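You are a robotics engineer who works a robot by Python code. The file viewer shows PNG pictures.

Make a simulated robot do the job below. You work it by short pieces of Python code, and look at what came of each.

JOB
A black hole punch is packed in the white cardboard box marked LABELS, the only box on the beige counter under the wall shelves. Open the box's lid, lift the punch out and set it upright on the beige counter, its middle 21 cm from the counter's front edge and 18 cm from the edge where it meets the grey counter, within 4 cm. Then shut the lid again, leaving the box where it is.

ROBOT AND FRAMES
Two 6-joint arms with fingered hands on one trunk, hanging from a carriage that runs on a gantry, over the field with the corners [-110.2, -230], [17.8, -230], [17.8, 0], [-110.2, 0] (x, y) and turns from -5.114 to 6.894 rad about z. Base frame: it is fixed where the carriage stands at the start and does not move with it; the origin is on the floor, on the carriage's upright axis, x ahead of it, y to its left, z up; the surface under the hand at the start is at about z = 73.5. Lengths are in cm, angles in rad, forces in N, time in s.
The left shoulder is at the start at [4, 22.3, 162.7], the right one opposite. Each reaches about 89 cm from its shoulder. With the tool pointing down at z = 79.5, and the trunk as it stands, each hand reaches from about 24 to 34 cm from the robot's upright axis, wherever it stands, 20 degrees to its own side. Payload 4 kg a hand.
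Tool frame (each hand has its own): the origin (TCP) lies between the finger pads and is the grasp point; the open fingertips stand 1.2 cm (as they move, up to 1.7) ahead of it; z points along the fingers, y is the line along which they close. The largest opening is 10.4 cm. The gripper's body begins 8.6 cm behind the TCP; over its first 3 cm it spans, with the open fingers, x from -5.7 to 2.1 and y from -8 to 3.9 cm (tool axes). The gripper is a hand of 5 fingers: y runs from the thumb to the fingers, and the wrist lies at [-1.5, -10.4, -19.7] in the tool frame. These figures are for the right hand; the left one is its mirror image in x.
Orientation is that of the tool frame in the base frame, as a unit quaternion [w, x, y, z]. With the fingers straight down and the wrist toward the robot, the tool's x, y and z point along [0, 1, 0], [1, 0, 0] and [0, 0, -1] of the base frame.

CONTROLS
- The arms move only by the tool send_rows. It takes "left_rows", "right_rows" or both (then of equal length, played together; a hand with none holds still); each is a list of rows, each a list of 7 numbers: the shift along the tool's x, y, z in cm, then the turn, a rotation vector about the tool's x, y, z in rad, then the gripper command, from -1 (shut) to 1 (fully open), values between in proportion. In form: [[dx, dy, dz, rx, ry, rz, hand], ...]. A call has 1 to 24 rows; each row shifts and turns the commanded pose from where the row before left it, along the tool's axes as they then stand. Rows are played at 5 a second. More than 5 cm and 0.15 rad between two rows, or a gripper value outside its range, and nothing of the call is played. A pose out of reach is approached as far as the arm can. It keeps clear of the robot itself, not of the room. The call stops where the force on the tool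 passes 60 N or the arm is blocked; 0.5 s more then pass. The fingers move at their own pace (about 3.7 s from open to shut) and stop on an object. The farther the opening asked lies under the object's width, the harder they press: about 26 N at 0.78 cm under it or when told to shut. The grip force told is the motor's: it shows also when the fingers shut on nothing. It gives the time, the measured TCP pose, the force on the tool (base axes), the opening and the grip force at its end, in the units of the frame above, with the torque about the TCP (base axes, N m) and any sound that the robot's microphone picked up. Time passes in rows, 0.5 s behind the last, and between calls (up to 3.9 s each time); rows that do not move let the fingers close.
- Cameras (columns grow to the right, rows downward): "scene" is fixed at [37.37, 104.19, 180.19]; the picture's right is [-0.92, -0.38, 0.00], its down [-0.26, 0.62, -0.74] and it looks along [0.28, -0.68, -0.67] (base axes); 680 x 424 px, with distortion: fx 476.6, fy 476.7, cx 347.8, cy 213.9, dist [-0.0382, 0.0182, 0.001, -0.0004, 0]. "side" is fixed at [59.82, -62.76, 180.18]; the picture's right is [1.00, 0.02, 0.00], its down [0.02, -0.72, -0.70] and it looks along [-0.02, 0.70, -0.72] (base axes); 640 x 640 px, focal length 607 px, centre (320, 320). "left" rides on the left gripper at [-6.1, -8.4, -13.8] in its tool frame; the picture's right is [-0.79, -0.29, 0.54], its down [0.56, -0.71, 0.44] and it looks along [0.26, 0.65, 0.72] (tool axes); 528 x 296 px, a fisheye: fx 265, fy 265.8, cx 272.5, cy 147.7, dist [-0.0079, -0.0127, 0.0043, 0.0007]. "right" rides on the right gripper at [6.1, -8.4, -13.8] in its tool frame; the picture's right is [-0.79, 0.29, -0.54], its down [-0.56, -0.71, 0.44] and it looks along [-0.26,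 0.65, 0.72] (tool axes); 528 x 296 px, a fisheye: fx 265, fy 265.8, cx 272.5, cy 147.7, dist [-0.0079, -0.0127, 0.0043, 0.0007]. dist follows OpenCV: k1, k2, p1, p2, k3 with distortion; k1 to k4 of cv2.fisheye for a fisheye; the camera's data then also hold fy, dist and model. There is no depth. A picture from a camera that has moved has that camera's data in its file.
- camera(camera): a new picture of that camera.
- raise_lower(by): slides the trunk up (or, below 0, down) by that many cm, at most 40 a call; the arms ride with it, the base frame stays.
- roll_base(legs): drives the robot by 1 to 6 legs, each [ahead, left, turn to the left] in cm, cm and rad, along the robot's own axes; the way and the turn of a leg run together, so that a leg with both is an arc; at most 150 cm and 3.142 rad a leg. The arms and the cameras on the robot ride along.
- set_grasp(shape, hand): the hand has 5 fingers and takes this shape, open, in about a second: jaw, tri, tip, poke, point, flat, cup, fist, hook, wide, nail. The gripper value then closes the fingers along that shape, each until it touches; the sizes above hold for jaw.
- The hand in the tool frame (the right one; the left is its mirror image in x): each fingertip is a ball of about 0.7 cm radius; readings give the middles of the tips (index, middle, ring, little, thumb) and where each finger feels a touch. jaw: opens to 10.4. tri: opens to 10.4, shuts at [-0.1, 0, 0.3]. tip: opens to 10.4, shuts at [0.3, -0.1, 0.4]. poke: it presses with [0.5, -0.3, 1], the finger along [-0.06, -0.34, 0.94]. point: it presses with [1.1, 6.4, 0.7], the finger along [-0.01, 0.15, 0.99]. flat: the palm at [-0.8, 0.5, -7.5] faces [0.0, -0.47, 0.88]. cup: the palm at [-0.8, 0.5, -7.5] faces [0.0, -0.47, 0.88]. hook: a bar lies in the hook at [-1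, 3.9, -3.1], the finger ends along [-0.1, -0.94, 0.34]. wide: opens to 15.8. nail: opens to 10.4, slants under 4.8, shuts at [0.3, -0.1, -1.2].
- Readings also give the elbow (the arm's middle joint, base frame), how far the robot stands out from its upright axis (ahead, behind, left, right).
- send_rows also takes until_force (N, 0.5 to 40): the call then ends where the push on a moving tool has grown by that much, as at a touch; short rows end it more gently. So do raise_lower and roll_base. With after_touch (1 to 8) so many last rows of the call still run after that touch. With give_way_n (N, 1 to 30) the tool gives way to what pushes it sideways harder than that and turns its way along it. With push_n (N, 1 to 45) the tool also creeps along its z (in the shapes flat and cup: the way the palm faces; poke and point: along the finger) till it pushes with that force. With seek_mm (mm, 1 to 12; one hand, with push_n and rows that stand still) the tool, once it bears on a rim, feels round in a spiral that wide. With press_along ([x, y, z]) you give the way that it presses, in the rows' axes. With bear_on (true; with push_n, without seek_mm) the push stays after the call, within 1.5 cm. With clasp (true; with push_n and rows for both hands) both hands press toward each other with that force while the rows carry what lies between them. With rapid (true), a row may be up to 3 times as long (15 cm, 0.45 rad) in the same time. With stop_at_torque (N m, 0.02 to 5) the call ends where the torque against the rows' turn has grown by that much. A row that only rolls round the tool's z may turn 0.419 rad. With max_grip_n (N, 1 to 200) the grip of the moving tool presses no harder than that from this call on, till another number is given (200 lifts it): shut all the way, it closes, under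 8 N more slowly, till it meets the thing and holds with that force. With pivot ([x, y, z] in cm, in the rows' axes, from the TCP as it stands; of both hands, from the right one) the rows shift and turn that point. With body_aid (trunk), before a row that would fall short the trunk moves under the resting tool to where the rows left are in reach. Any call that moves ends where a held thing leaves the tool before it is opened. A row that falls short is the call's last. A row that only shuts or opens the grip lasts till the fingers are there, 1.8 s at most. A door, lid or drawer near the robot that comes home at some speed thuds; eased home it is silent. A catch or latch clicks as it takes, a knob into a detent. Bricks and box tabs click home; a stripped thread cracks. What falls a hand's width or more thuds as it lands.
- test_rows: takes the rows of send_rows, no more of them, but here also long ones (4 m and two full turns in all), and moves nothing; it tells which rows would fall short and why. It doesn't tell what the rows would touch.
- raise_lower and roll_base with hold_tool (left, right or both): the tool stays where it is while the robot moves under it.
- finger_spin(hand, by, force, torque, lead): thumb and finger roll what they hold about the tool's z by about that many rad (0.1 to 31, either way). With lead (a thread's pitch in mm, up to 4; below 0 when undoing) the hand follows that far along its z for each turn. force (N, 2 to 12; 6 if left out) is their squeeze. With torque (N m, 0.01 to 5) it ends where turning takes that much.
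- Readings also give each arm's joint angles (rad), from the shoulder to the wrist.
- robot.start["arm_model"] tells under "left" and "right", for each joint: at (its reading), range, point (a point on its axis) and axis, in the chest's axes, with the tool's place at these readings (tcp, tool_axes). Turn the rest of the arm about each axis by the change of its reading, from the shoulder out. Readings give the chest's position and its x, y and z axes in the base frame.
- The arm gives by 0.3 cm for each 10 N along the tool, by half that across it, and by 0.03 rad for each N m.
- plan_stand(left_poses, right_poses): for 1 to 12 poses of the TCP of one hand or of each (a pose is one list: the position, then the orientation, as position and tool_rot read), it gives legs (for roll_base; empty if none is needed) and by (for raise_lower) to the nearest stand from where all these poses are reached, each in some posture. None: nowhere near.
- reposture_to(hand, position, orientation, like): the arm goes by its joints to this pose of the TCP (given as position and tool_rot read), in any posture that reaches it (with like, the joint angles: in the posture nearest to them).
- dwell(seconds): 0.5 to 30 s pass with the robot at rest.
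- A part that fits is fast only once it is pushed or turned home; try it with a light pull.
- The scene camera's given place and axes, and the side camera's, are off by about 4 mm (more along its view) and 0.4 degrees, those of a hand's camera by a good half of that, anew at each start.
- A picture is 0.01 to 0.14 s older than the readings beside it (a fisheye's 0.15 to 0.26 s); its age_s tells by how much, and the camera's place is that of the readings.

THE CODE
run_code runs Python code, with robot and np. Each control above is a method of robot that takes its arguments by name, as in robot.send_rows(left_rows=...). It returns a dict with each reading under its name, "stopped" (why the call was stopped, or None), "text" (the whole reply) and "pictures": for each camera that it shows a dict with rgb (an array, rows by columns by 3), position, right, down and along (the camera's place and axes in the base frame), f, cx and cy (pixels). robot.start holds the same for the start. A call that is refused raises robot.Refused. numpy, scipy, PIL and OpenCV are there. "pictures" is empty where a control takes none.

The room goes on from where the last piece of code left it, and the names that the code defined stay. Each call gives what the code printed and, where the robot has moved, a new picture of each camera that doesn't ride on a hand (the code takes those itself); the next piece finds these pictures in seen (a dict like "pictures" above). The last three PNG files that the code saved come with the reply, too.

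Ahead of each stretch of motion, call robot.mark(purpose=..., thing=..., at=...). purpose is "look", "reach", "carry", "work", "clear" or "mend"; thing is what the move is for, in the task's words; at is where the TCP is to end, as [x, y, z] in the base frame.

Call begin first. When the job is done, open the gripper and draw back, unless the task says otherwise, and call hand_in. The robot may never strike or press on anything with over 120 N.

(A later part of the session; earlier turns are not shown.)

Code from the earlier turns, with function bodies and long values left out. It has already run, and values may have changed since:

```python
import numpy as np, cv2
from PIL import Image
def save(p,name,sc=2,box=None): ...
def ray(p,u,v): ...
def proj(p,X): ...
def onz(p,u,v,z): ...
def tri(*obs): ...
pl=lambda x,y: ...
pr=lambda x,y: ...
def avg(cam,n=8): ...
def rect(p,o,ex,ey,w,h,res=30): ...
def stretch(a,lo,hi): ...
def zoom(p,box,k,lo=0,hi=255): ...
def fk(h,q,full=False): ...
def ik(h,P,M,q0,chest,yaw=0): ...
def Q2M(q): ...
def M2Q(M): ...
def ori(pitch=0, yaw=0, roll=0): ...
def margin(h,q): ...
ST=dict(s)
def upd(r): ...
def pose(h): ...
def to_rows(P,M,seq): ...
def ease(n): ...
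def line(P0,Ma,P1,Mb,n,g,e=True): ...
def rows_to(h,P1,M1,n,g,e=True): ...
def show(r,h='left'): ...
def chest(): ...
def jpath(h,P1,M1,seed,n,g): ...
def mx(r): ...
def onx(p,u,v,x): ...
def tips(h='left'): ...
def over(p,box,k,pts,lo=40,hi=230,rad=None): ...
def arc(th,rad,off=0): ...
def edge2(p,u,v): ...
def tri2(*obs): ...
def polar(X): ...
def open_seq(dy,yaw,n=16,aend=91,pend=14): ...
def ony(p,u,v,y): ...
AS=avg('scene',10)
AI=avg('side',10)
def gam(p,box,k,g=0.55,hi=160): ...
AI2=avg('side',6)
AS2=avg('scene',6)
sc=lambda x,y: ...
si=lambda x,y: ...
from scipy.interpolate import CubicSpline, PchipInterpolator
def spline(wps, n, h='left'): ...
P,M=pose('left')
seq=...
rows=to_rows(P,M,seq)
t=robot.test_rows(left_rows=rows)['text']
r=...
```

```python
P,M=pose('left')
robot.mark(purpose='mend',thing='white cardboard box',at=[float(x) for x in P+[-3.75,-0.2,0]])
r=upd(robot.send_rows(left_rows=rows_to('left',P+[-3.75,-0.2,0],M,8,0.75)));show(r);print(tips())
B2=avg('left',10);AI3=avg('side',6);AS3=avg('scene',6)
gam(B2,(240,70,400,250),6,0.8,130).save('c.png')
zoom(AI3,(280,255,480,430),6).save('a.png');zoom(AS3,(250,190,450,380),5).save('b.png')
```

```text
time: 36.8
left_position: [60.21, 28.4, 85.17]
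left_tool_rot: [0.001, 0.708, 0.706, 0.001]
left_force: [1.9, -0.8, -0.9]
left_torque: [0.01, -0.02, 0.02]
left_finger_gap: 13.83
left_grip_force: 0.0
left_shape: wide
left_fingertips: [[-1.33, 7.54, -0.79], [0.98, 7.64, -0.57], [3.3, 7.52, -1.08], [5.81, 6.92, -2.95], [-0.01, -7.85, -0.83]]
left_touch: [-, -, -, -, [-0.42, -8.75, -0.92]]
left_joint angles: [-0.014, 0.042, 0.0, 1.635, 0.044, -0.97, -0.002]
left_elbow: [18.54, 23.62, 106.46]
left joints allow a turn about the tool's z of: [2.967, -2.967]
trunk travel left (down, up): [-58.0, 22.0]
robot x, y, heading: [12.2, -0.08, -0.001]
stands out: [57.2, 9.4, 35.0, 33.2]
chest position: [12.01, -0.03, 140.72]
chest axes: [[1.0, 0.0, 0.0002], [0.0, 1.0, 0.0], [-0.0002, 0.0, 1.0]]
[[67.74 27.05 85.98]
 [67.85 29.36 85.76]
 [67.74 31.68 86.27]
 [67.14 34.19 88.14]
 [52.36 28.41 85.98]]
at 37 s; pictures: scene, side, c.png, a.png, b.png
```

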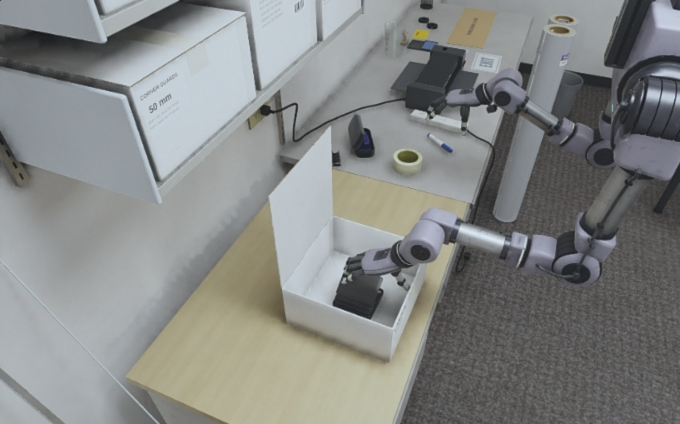

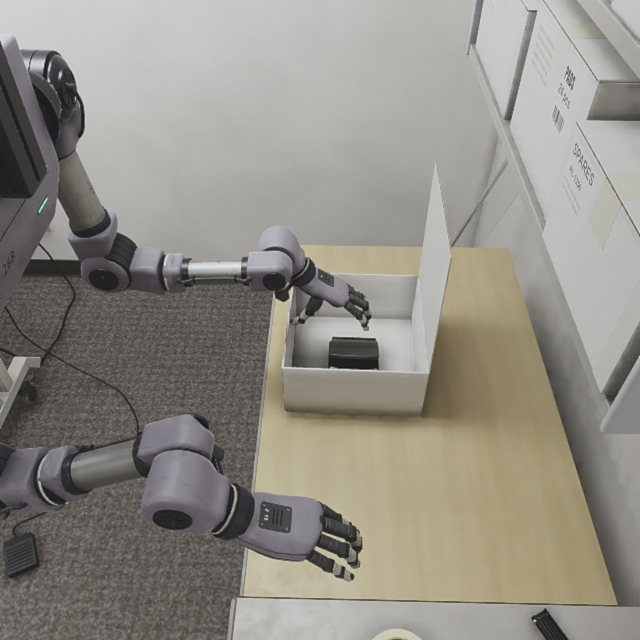

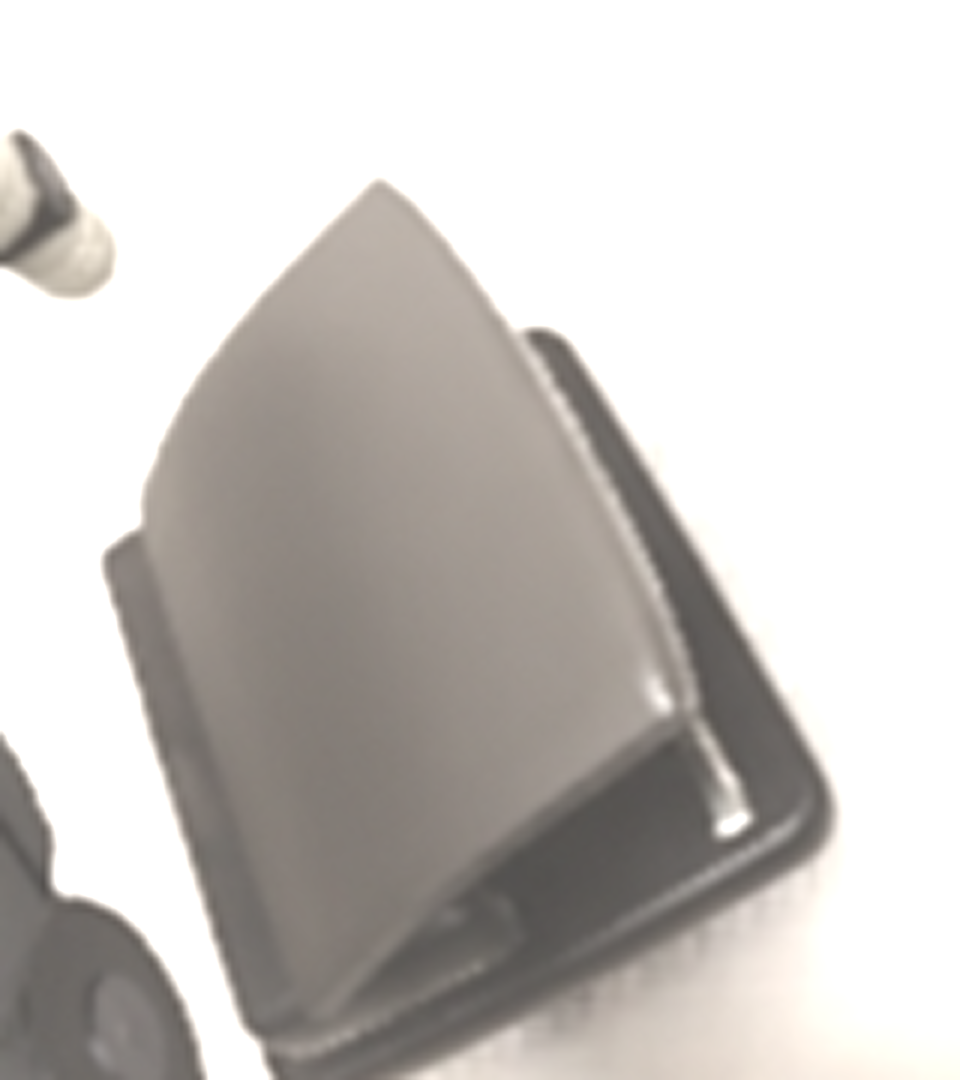

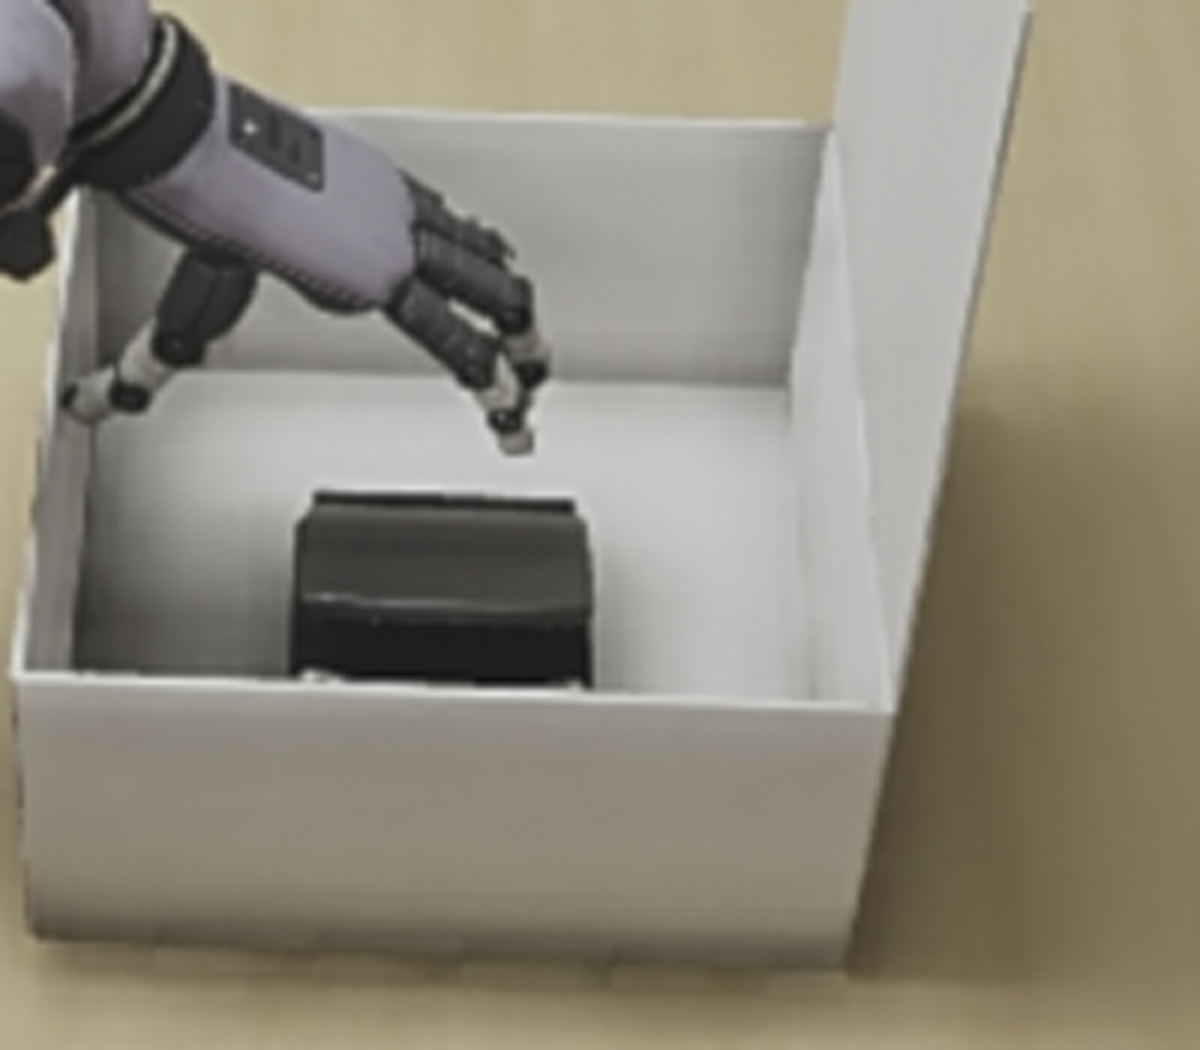

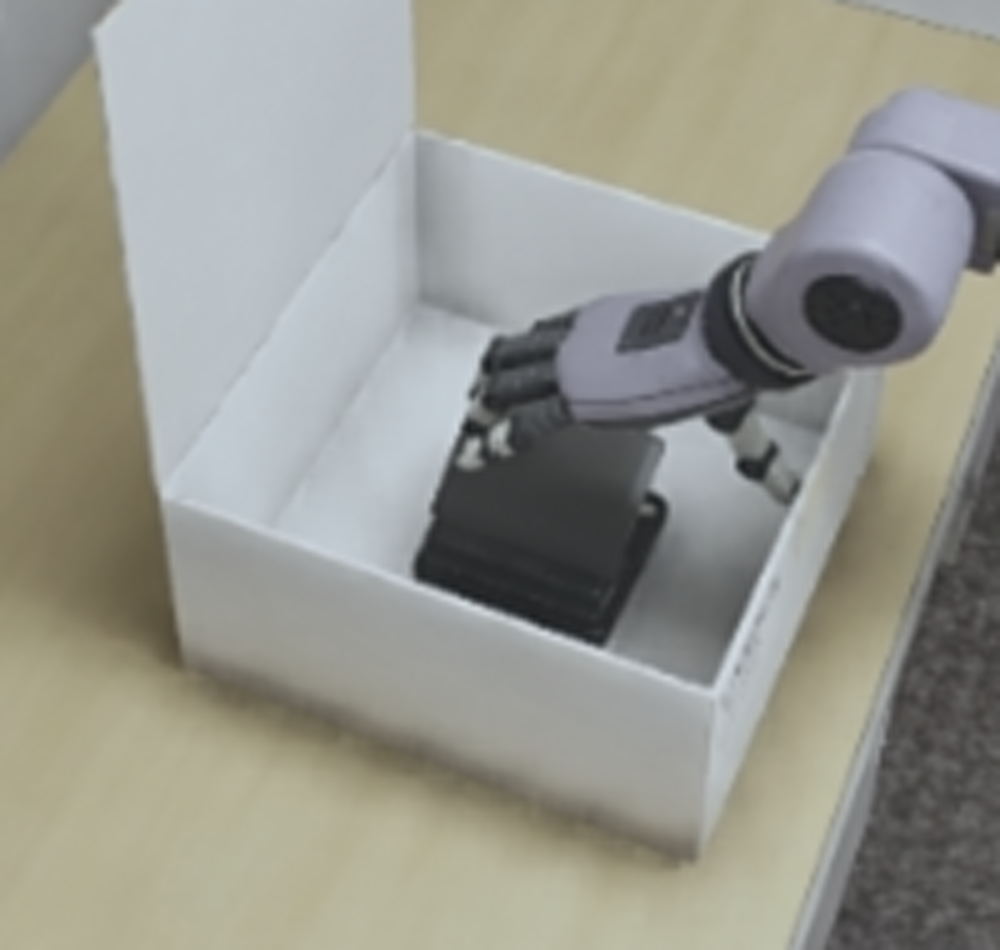

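```python
sc=lambda x,y:(AS3,250+x/5,190+y/5)
si=lambda x,y:(AI3,280+x/6,255+y/6)
hb=lambda x,y:(B2,240+x/6,70+y/6)
print('BR',tri(sc(415,128),si(893,711)));print('BL',tri(sc(165,495),si(833,127)));print('FR',onz(*si(13,676),88.0));print('FL',onz(*sc(714,694),87.85))
print('lever tip front',tri(sc(664,443),si(303,600),hb(680,712)))
print('lever tip back',tri(si(596,608),hb(380,178)))
print('block top back',tri(si(574,502),hb(104,552)),'front',tri(si(315,491),hb(250,1035)))
print('lever low back',tri(si(586,525),hb(143,490),sc(432,510)))
for o in [hb(835,830),hb(545,328),sc(607,643),sc(415,575),sc(670,505)]: print(onz(*o,73.85),onz(*o,74.8))
def grid(im,o1,o2,res,s1,s2):
    im=im.copy()
    for i in range(im.shape[1]//res+1):
        cv2.line(im,(i*res,0),(i*res,im.shape[0]),(255,80,80),1);cv2.putText(im,str(o1+s1*i),(i*res+2,12),0,0.45,(200,0,0),1)
    for j in range(im.shape[0]//res+1):
        cv2.line(im,(0,j*res),(im.shape[1],j*res),(255,80,80),1);cv2.putText(im,str(o2+s2*j),(2,j*res-2),0,0.45,(0,0,200),1)
    return Image.fromarray(im)
grid(stretch(rect(B2,[60.3,35,83],[-0.025,-1,0],[0,0,-1],15,11,70),10,110),35,83,70,-1,-1).save('a.png')
grid(stretch(rect(B2,[71.1,35,83],[-0.025,-1,0],[0,0,-1],15,11,70),10,160),35,83,70,-1,-1).save('b.png')
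grid(stretch(rect(AI3,[48,28.4,100],[1,0,0],[0,0,-1],24,18,42),10,220),48,100,42,1,-1).save('c.png')
```

```text
BR (array([79.41, 13.08, 88.07]), array([0.18, 0.18]))
BL (array([80.08, 41.93, 87.85]), array([0.21, 0.21]))
FR [50.51 13.85 88.  ]
FL [51.74 42.54 87.85]
lever tip front (array([60.17, 23.9 , 80.79]), array([0.25, 0.25, 0.23]))
lever tip back (array([70.68, 23.67, 80.95]), array([0.25, 0.25]))
block top back (array([70.44, 32.02, 77.6 ]), array([0.32, 0.32])) front (array([60.59, 32.66, 77.19]), array([0.31, 0.31]))
lever low back (array([70.93, 30.65, 77.9 ]), array([0.43, 0.34, 0.17]))
[60.01 23.51 73.85] [59.69 23.47 74.8 ]
[72.12 23.2  73.85] [71.34 23.17 74.8 ]
[60.24 32.32 73.85] [60.03 32.96 74.8 ]
[71.52 32.14 73.85] [71.22 32.79 74.8 ]
[60.2  22.23 73.85] [60.   22.96 74.8 ]
at 37 s; pictures: a.png, b.png, c.png
```

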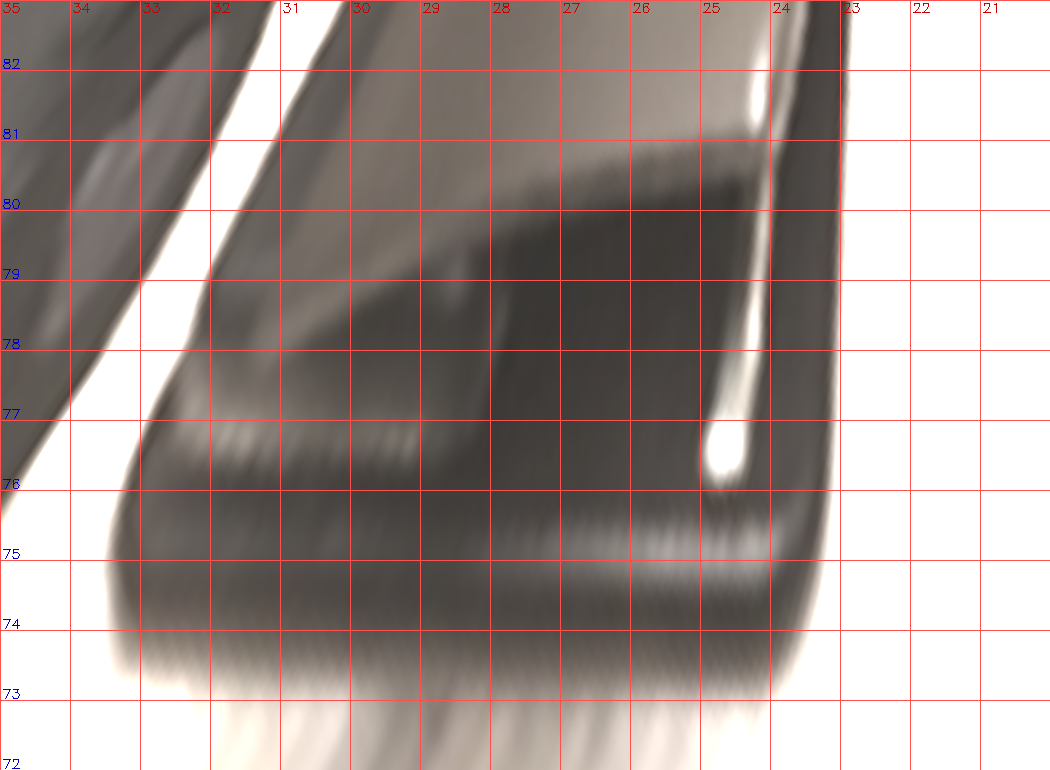

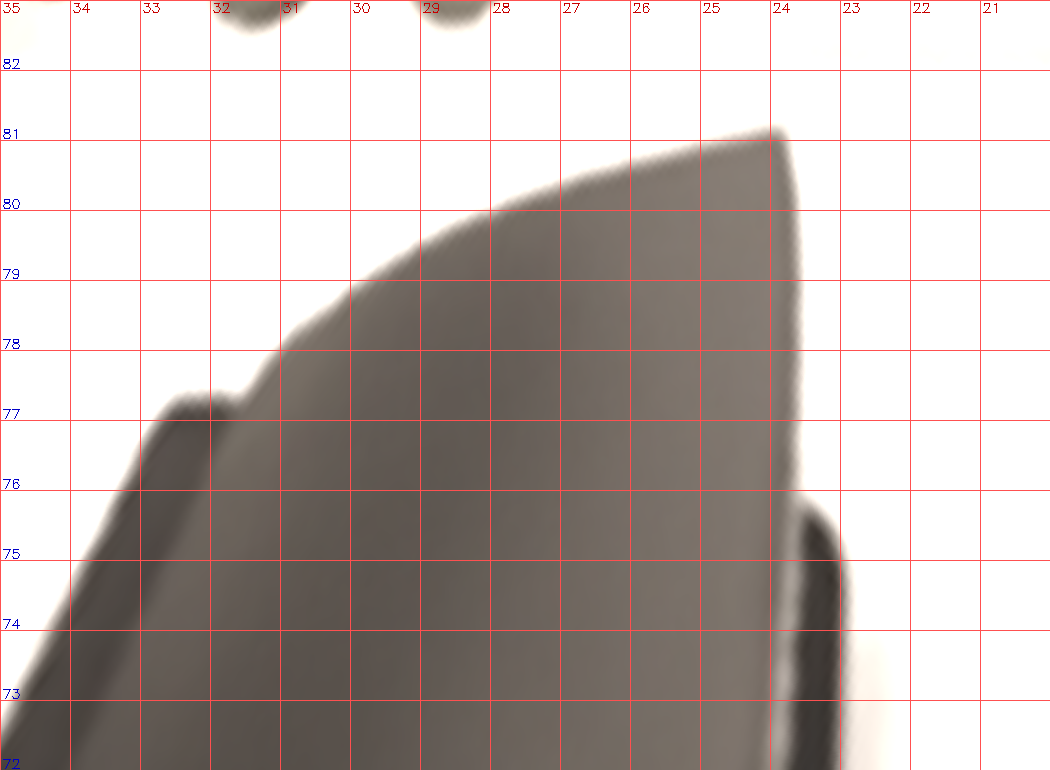

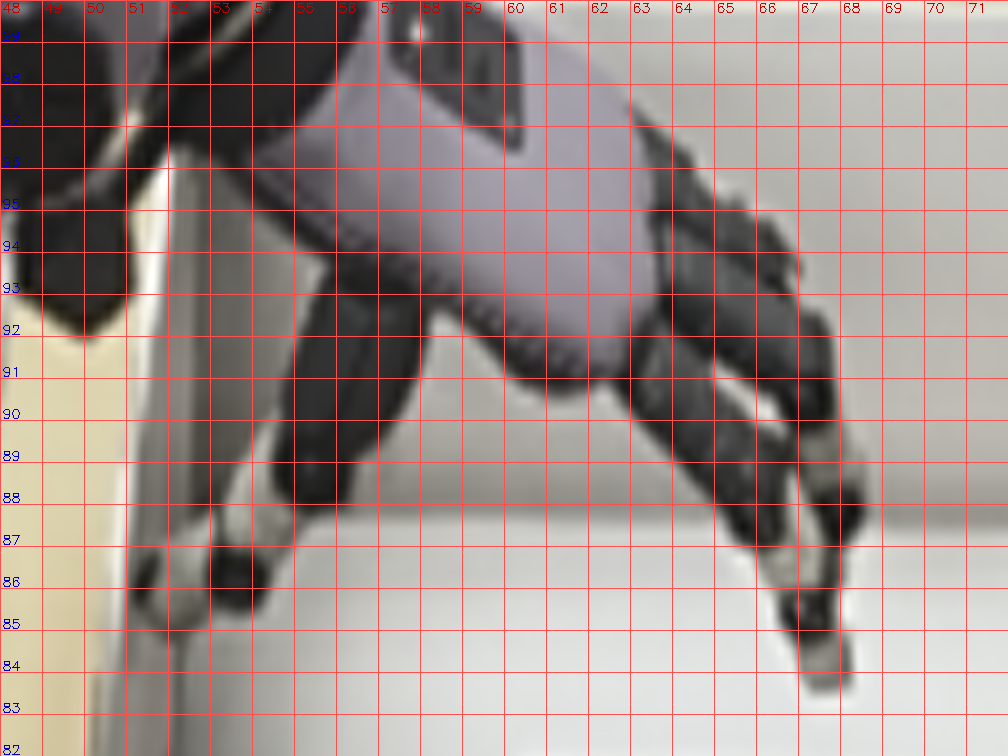

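```python
P,M=pose('left');G=np.array([65.15,28.4,78.2])
seq=spline([(P,0,0,0,0.75),([64.6,28.5,83.3],4,-1,-9,0.9),(G,5,-1.5,-12,0.9)],10)
rows=to_rows(P,M,seq);t=robot.test_rows(left_rows=rows)['text'];print(t,mx(rows))
if 'every row is in reach' in t:
    robot.mark(purpose='reach',thing='black hole punch',at=[float(x) for x in G])
    r=upd(robot.send_rows(left_rows=rows));show(r);print(tips())
    B3=avg('left',6);gam(B3,(120,0,528,296),3,0.7,220).save('a.png')
    AI4=avg('side',4);AS4=avg('scene',4)
    gam(AI4,(300,290,410,380),9,0.7,220).save('b.png');gam(AS4,(315,245,415,330),9,0.7,220).save('c.png')
```

```text
every row is in reach
left fingertips at the last pose, as now bent (base frame): [[72.4, 27.2, 79.9], [72.4, 29.5, 79.3], [72.5, 31.8, 79.2], [71.8, 34.6, 80.5], [57.0, 28.6, 78.4]] (np.float64(1.331718845897014), np.float64(0.04659034835425466))
time: 39.1
left_position: [64.8, 28.35, 78.24]
left_tool_rot: [0.102, 0.708, 0.697, -0.046]
left_force: [-0.6, 0.4, -0.5]
left_torque: [-0.01, -0.01, 0.03]
left_finger_gap: 14.95
left_grip_force: 0.0
left_shape: wide
left_fingertips: [[-1.3, 8.17, -1.28], [1.08, 8.27, -1.18], [3.43, 8.15, -1.65], [5.92, 7.43, -3.34], [-0.03, -8.36, -1.41]]
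left_joint angles: [0.145, 0.124, 0.0, 1.223, 0.452, -0.665, -0.171]
left_elbow: [24.13, 26.48, 107.29]
left joints allow a turn about the tool's z of: [1.047, -2.094]
trunk travel left (down, up): [-58.0, 22.0]
robot x, y, heading: [12.2, -0.08, -0.001]
stands out: [62.2, 9.4, 38.9, 33.2]
chest position: [11.99, -0.03, 140.72]
chest axes: [[1.0, 0.0, 0.0], [0.0, 1.0, 0.0], [0.0, 0.0, 1.0]]
[[72.81 27.29 80.41]
 [72.98 29.59 79.83]
 [72.88 31.99 79.79]
 [72.09 34.78 80.87]
 [56.36 28.67 78.95]]
at 39 s; pictures: scene, side, a.png, b.png, c.png
```

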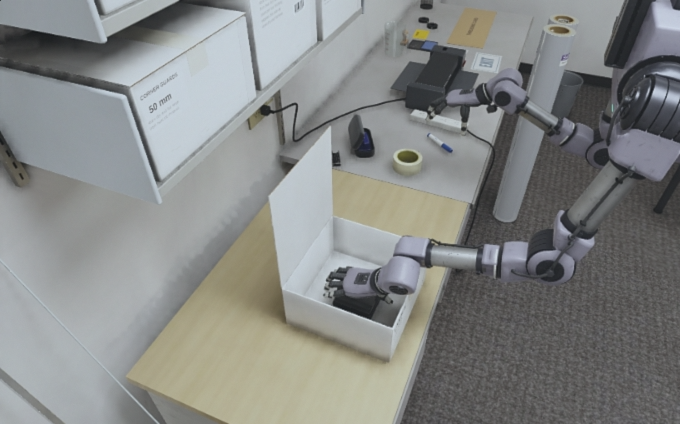

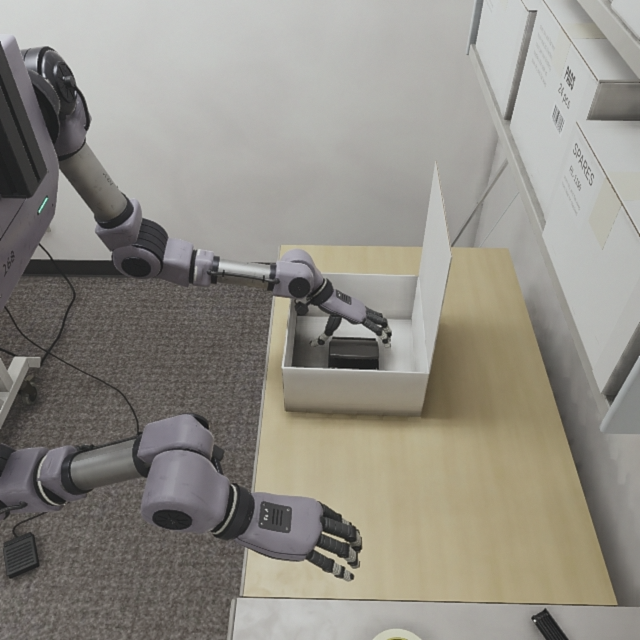

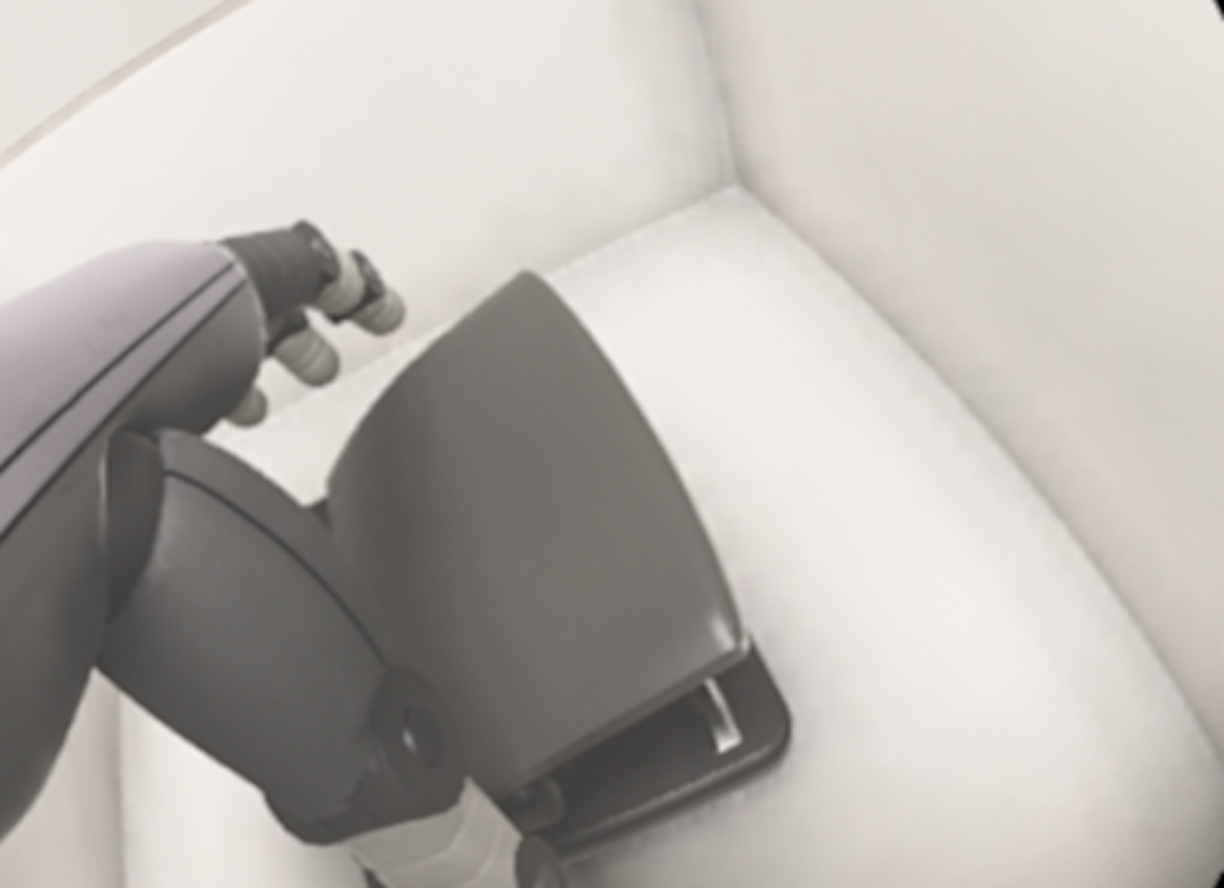

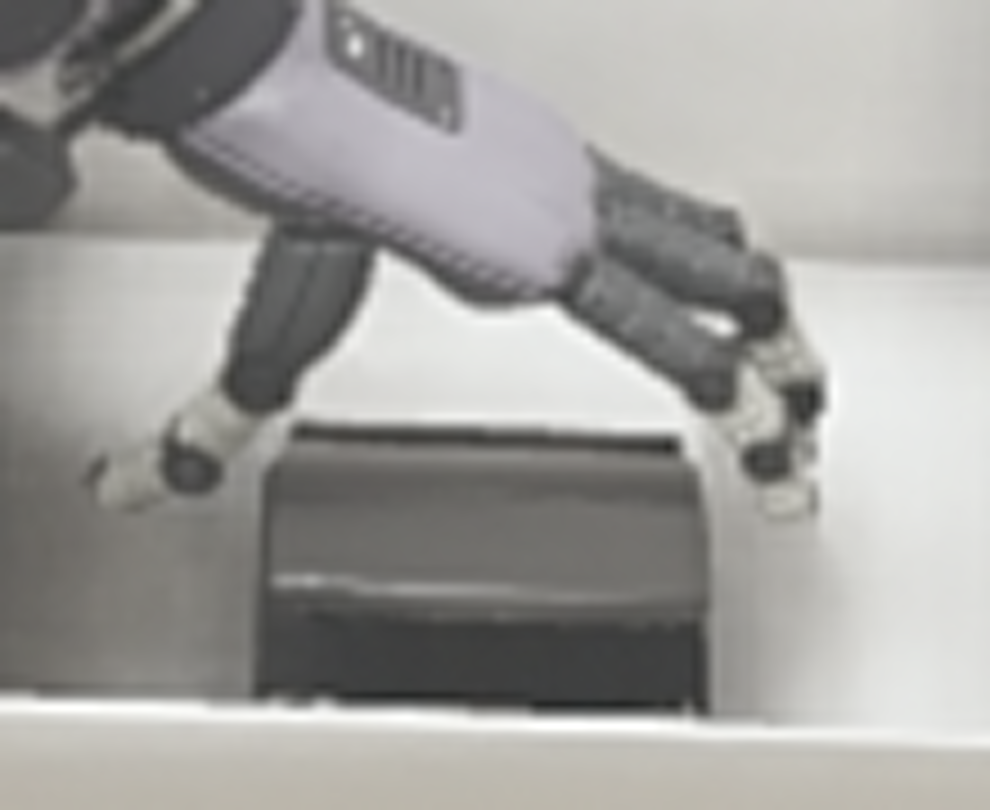

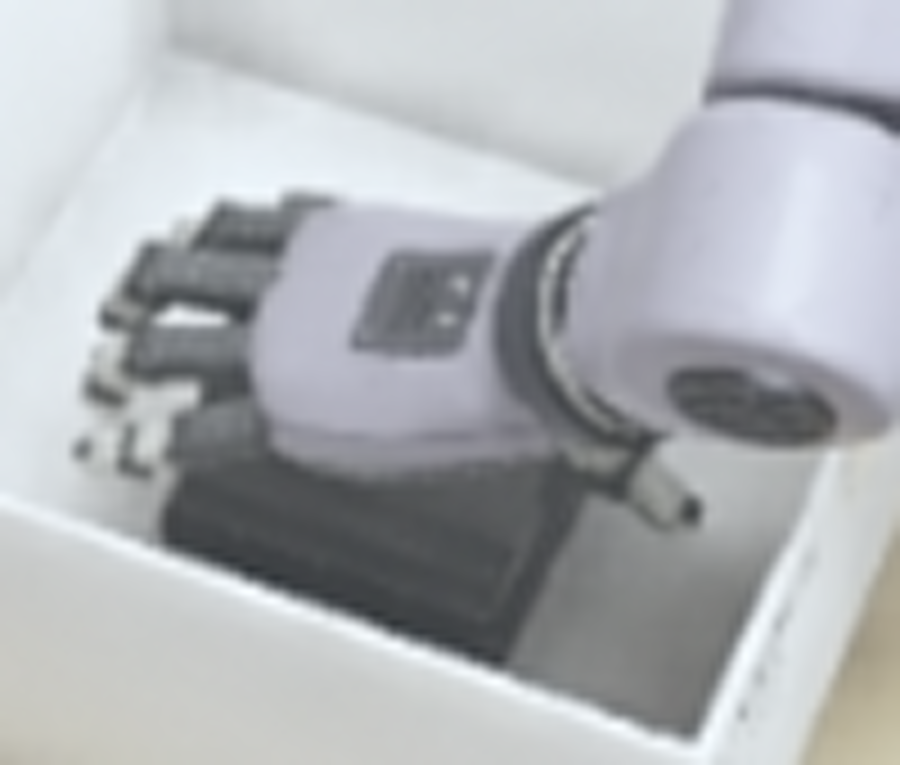

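```python
P,M=pose('left')
rows=to_rows(P,M,[(P+[0.3,0,-0.1],M,-1)])+[[0,0,0,0,0,0,-1]]*2
r=upd(robot.send_rows(left_rows=rows,max_grip_n=18));show(r);print(tips())
def touches():
    P,M=pose('left');t=r.get('left_touch')
    if t is None: print('no touch');return
    for x in t:
        try: print('touch',P+M@np.array(x,float))
        except Exception: print('-')
touches()
B3=avg('left',6);gam(B3,(120,0,528,296),3,0.7,220).save('a.png')
AI4=avg('side',4);AS4=avg('scene',4)
gam(AI4,(300,290,410,380),9,0.7,220).save('b.png');gam(AS4,(315,245,415,330),9,0.7,220).save('c.png')
```

```text
time: 40.2
left_position: [64.98, 28.33, 78.25]
left_tool_rot: [0.103, 0.708, 0.697, -0.045]
left_force: [2.0, 0.3, 0.7]
left_mean force: [0.13, 0.09, 0.1]
left_torque: [0.0, 0.0, 0.03]
left_finger_gap: 12.51
left_grip_force: 0.2
left_shape: wide
left_fingertips: [[-1.24, 6.64, -0.22], [0.95, 6.79, -0.2], [3.28, 6.87, -0.53], [5.49, 5.65, -1.86], [-0.04, -7.09, -0.43]]
left_touch: [[-1.23, 5.85, -1.16], -, -, -, -]
left_joint angles: [0.154, 0.122, 0.0, 1.211, 0.452, -0.661, -0.175]
left_elbow: [24.39, 26.22, 107.23]
left joints allow a turn about the tool's z of: [1.047, -2.094]
trunk travel left (down, up): [-58.0, 22.0]
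robot x, y, heading: [12.2, -0.08, -0.001]
stands out: [61.4, 9.4, 38.8, 33.2]
chest position: [12.01, -0.03, 140.72]
chest axes: [[1.0, 0.0, 0.0001], [0.0, 1.0, 0.0], [-0.0001, 0.0, 1.0]]
[[71.55 27.12 79.27]
 [71.75 29.25 78.81]
 [71.86 31.6  78.66]
 [70.59 34.05 79.39]
 [57.88 28.43 78.09]]
touch [70.69 27.33 80.12]
-
-
-
-
at 41 s; pictures: scene, side, a.png, b.png, c.png
```

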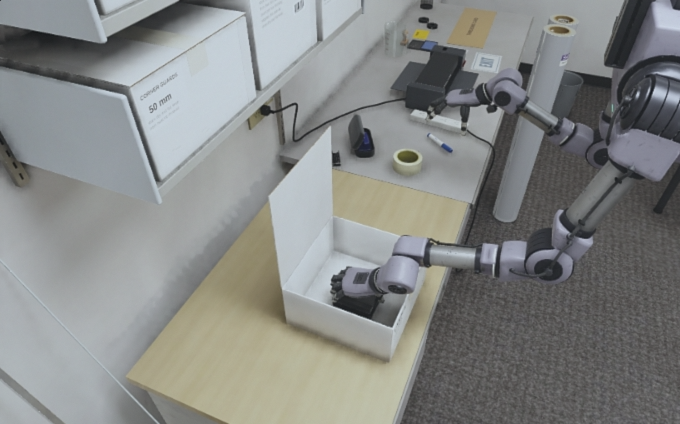

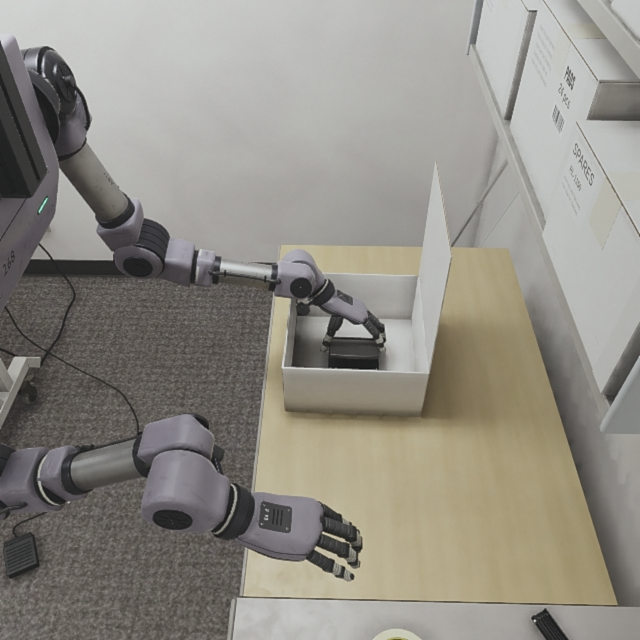

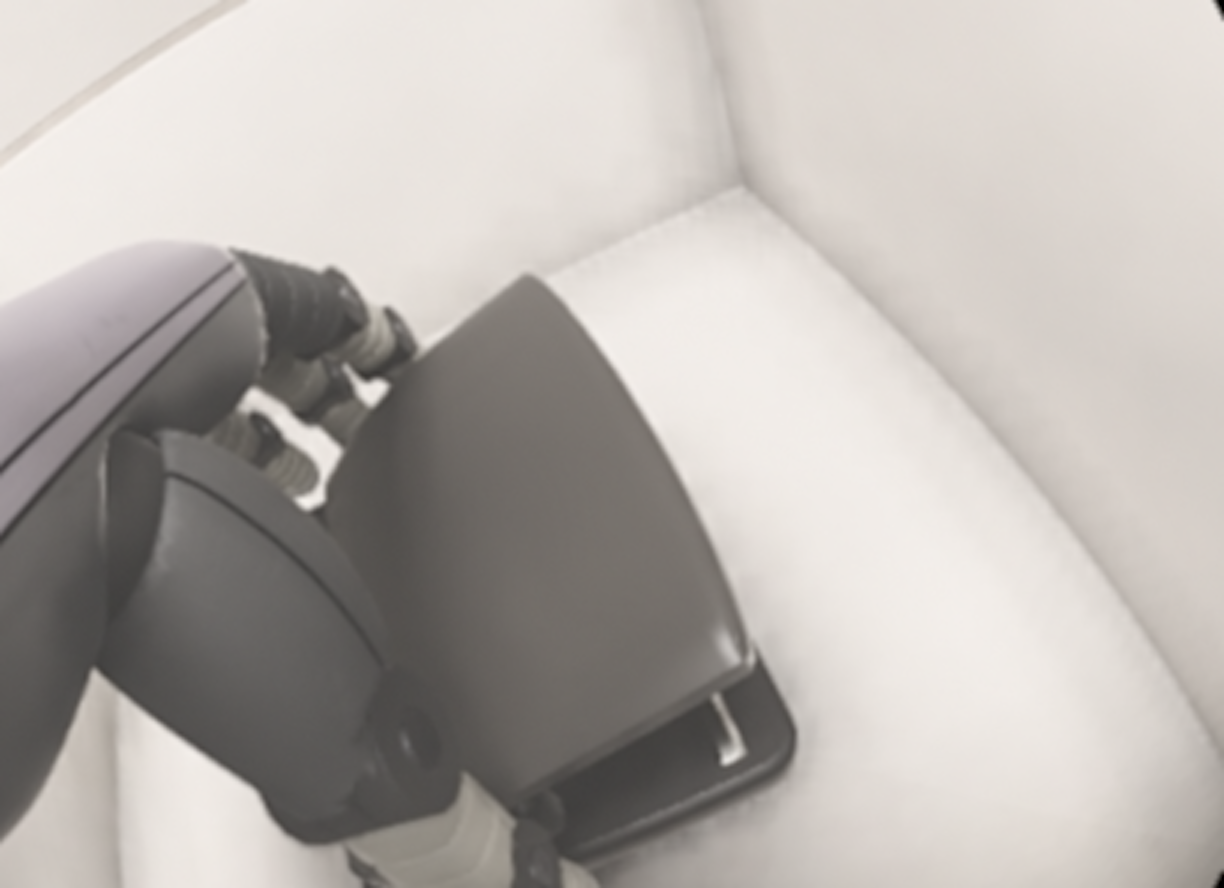

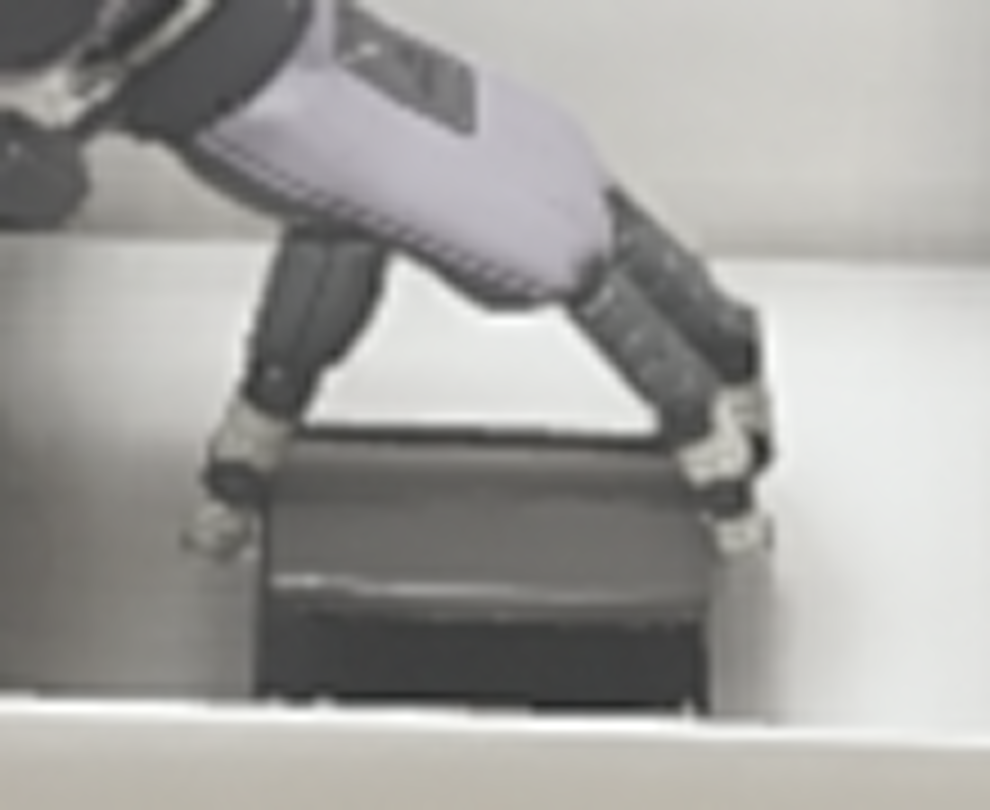

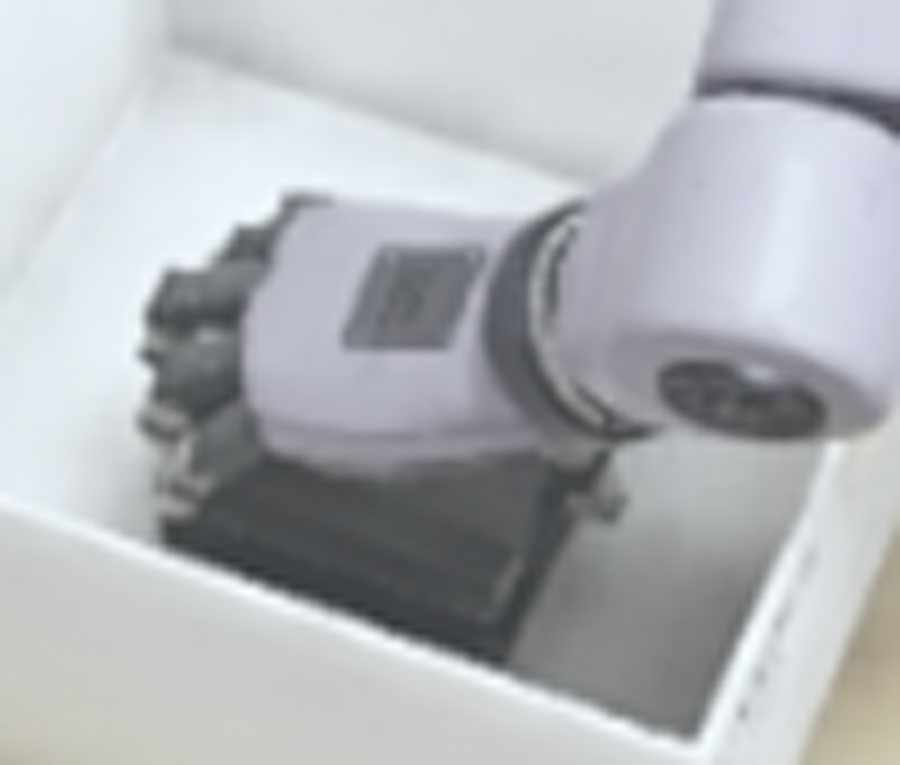

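```python
r=upd(robot.dwell(seconds=0.5));show(r);print(tips());touches()
AI4=avg('side',4);gam(AI4,(300,290,410,380),9,0.7,220).save('b.png')
B3=avg('left',6);gam(B3,(120,0,528,296),3,0.7,220).save('a.png')
```

```text
time: 41.3
left_position: [64.95, 28.34, 78.25]
left_tool_rot: [0.103, 0.708, 0.697, -0.045]
left_force: [1.6, -0.2, 1.2]
left_mean force: [-0.47, -0.29, 0.76]
left_torque: [0.03, -0.07, 0.02]
left_finger_gap: 11.38
left_grip_force: 7.9
left_shape: wide
left_fingertips: [[-1.24, 6.64, -0.22], [1.01, 6.36, 0.16], [3.09, 5.99, -0.02], [5.5, 5.49, -1.92], [-0.08, -5.71, 0.24]]
left_touch: [[-1.19, 5.84, -1.11], [0.94, 5.77, 0.0], [3.16, 5.61, 0.28], -, [-0.24, -4.79, -1.8]]
left_joint angles: [0.152, 0.122, 0.0, 1.213, 0.452, -0.66, -0.175]
left_elbow: [24.39, 26.22, 107.23]
trunk travel left (down, up): [-58.0, 22.0]
robot x, y, heading: [12.2, -0.08, -0.001]
stands out: [60.9, 9.4, 38.8, 33.2]
chest position: [12.01, -0.03, 140.72]
chest axes: [[1.0, 0.0, 0.0001], [0.0, 1.0, 0.0], [-0.0001, 0.0, 1.0]]
[[71.52 27.13 79.27]
 [71.32 29.25 78.41]
 [70.99 31.32 78.13]
 [70.4  34.08 79.44]
 [59.28 28.25 77.56]]
touch [70.65 27.37 80.06]
touch [70.72 29.22 78.53]
touch [70.64 31.33 77.79]
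-
touch [60.03 28.51 79.66]
at 41 s; pictures: scene, side, b.png, a.png
```

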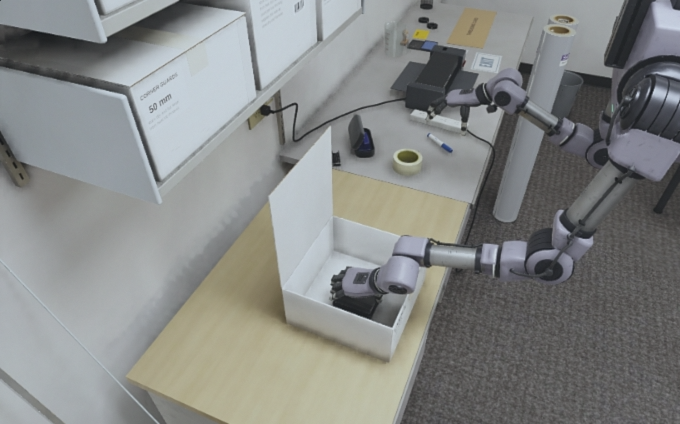

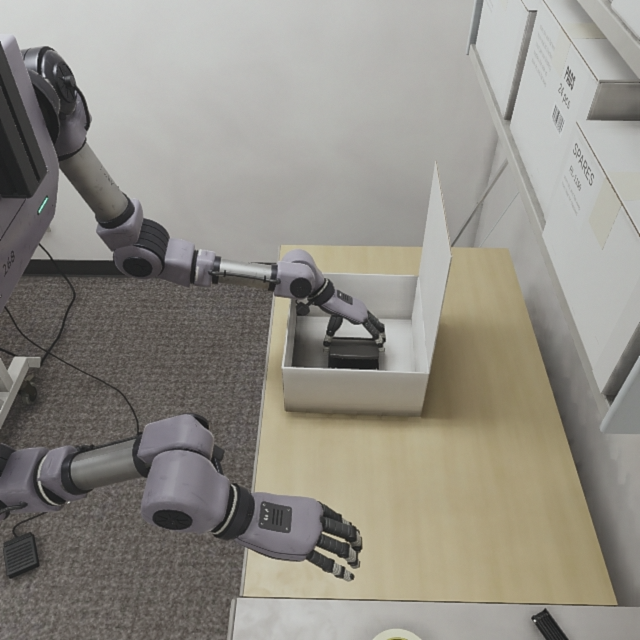

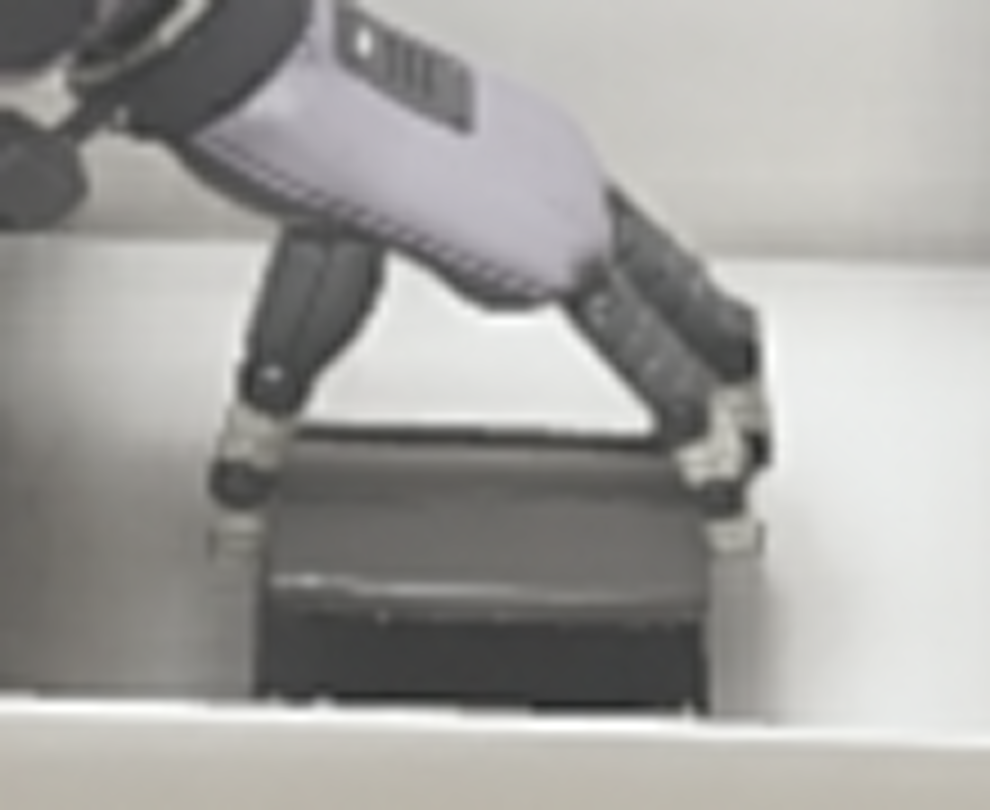

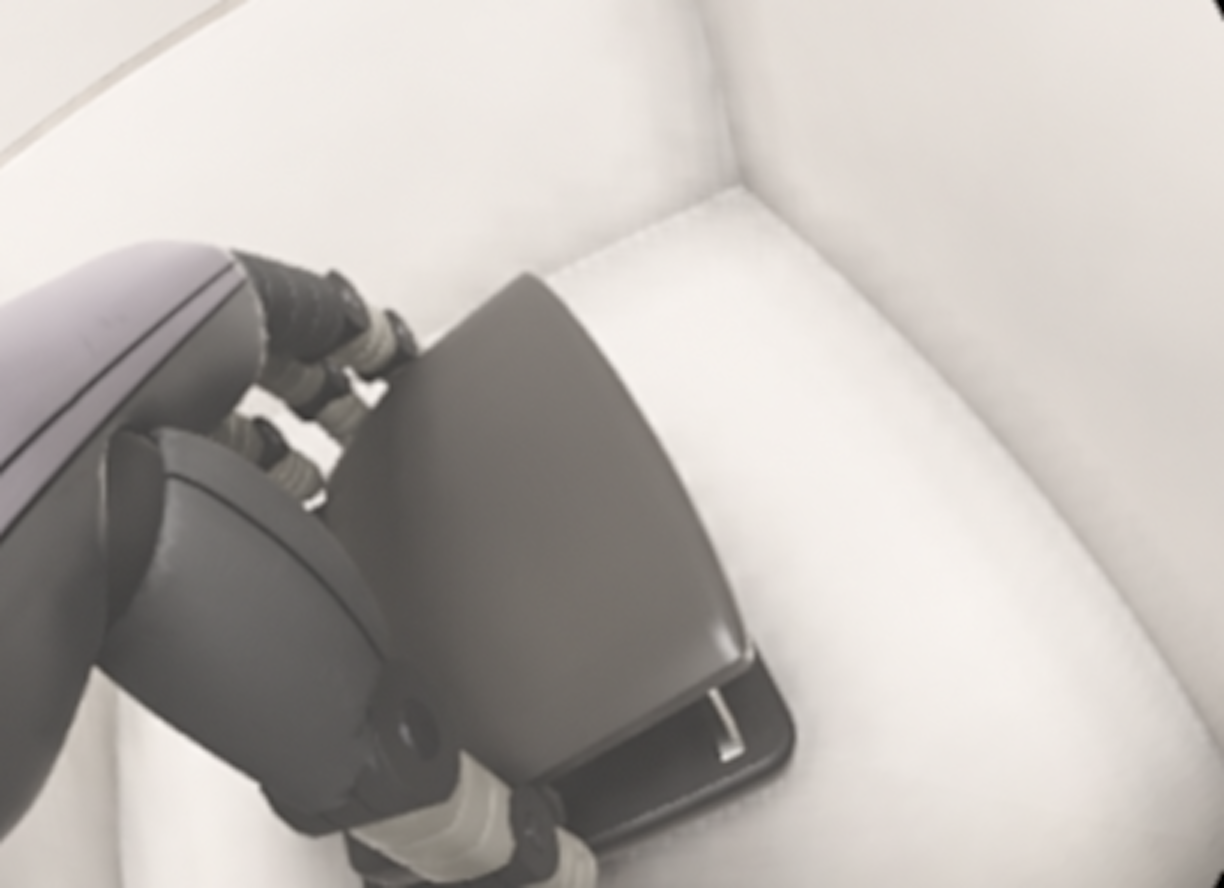

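```python
P,M=pose('left');PG,MG=P.copy(),M.copy()
robot.mark(purpose='carry',thing='black hole punch',at=[61,27.5,97.5])
rows=to_rows(P,M,[(P+[0,0,z],M,-1) for z in (0.1,0.3,0.7,1.3,2.0,2.7)])
r=upd(robot.send_rows(left_rows=rows));show(r);print(tips());touches()
AI4=avg('side',4);gam(AI4,(300,280,410,380),9,0.7,220).save('b.png')
B4=avg('left',6);gam(B4,(120,0,528,296),3,0.7,220).save('a.png')
```

```text
time: 43.0
left_position: [65.08, 28.3, 80.81]
left_tool_rot: [0.102, 0.707, 0.698, -0.045]
left_force: [-0.4, 0.3, -4.4]
left_torque: [0.01, 0.01, 0.0]
left_finger_gap: 11.01
left_grip_force: 18.5
left_shape: wide
left_fingertips: [[-1.16, 6.54, -0.09], [1.01, 6.32, 0.26], [3.1, 5.54, 0.07], [5.5, 5.49, -1.92], [-0.08, -5.65, 0.25]]
left_touch: [[-1.1, 5.89, -0.83], [0.97, 5.92, 0.16], [3.17, 5.46, 0.74], -, [-0.21, -4.83, -1.3]]
left_joint angles: [0.127, 0.129, 0.0, 1.323, 0.414, -0.74, -0.115]
left_elbow: [23.55, 26.63, 107.3]
left joints allow a turn about the tool's z of: [1.222, -2.269]
trunk travel left (down, up): [-58.0, 22.0]
robot x, y, heading: [12.2, -0.08, -0.001]
stands out: [60.9, 9.4, 38.7, 33.2]
chest position: [11.98, -0.04, 140.72]
chest axes: [[1.0, 0.0, -0.0002], [0.0, 1.0, -0.0001], [0.0002, 0.0001, 1.0]]
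[[71.57 27.16 81.67]
 [71.42 29.21 80.86]
 [70.67 31.29 80.55]
 [70.52 34.05 82.  ]
 [59.47 28.19 80.12]]
touch [70.86 27.37 82.33]
touch [71.01 29.19 80.94]
touch [70.65 31.22 79.88]
-
touch [60.16 28.38 81.73]
at 43 s; pictures: scene, side, b.png, a.png
```

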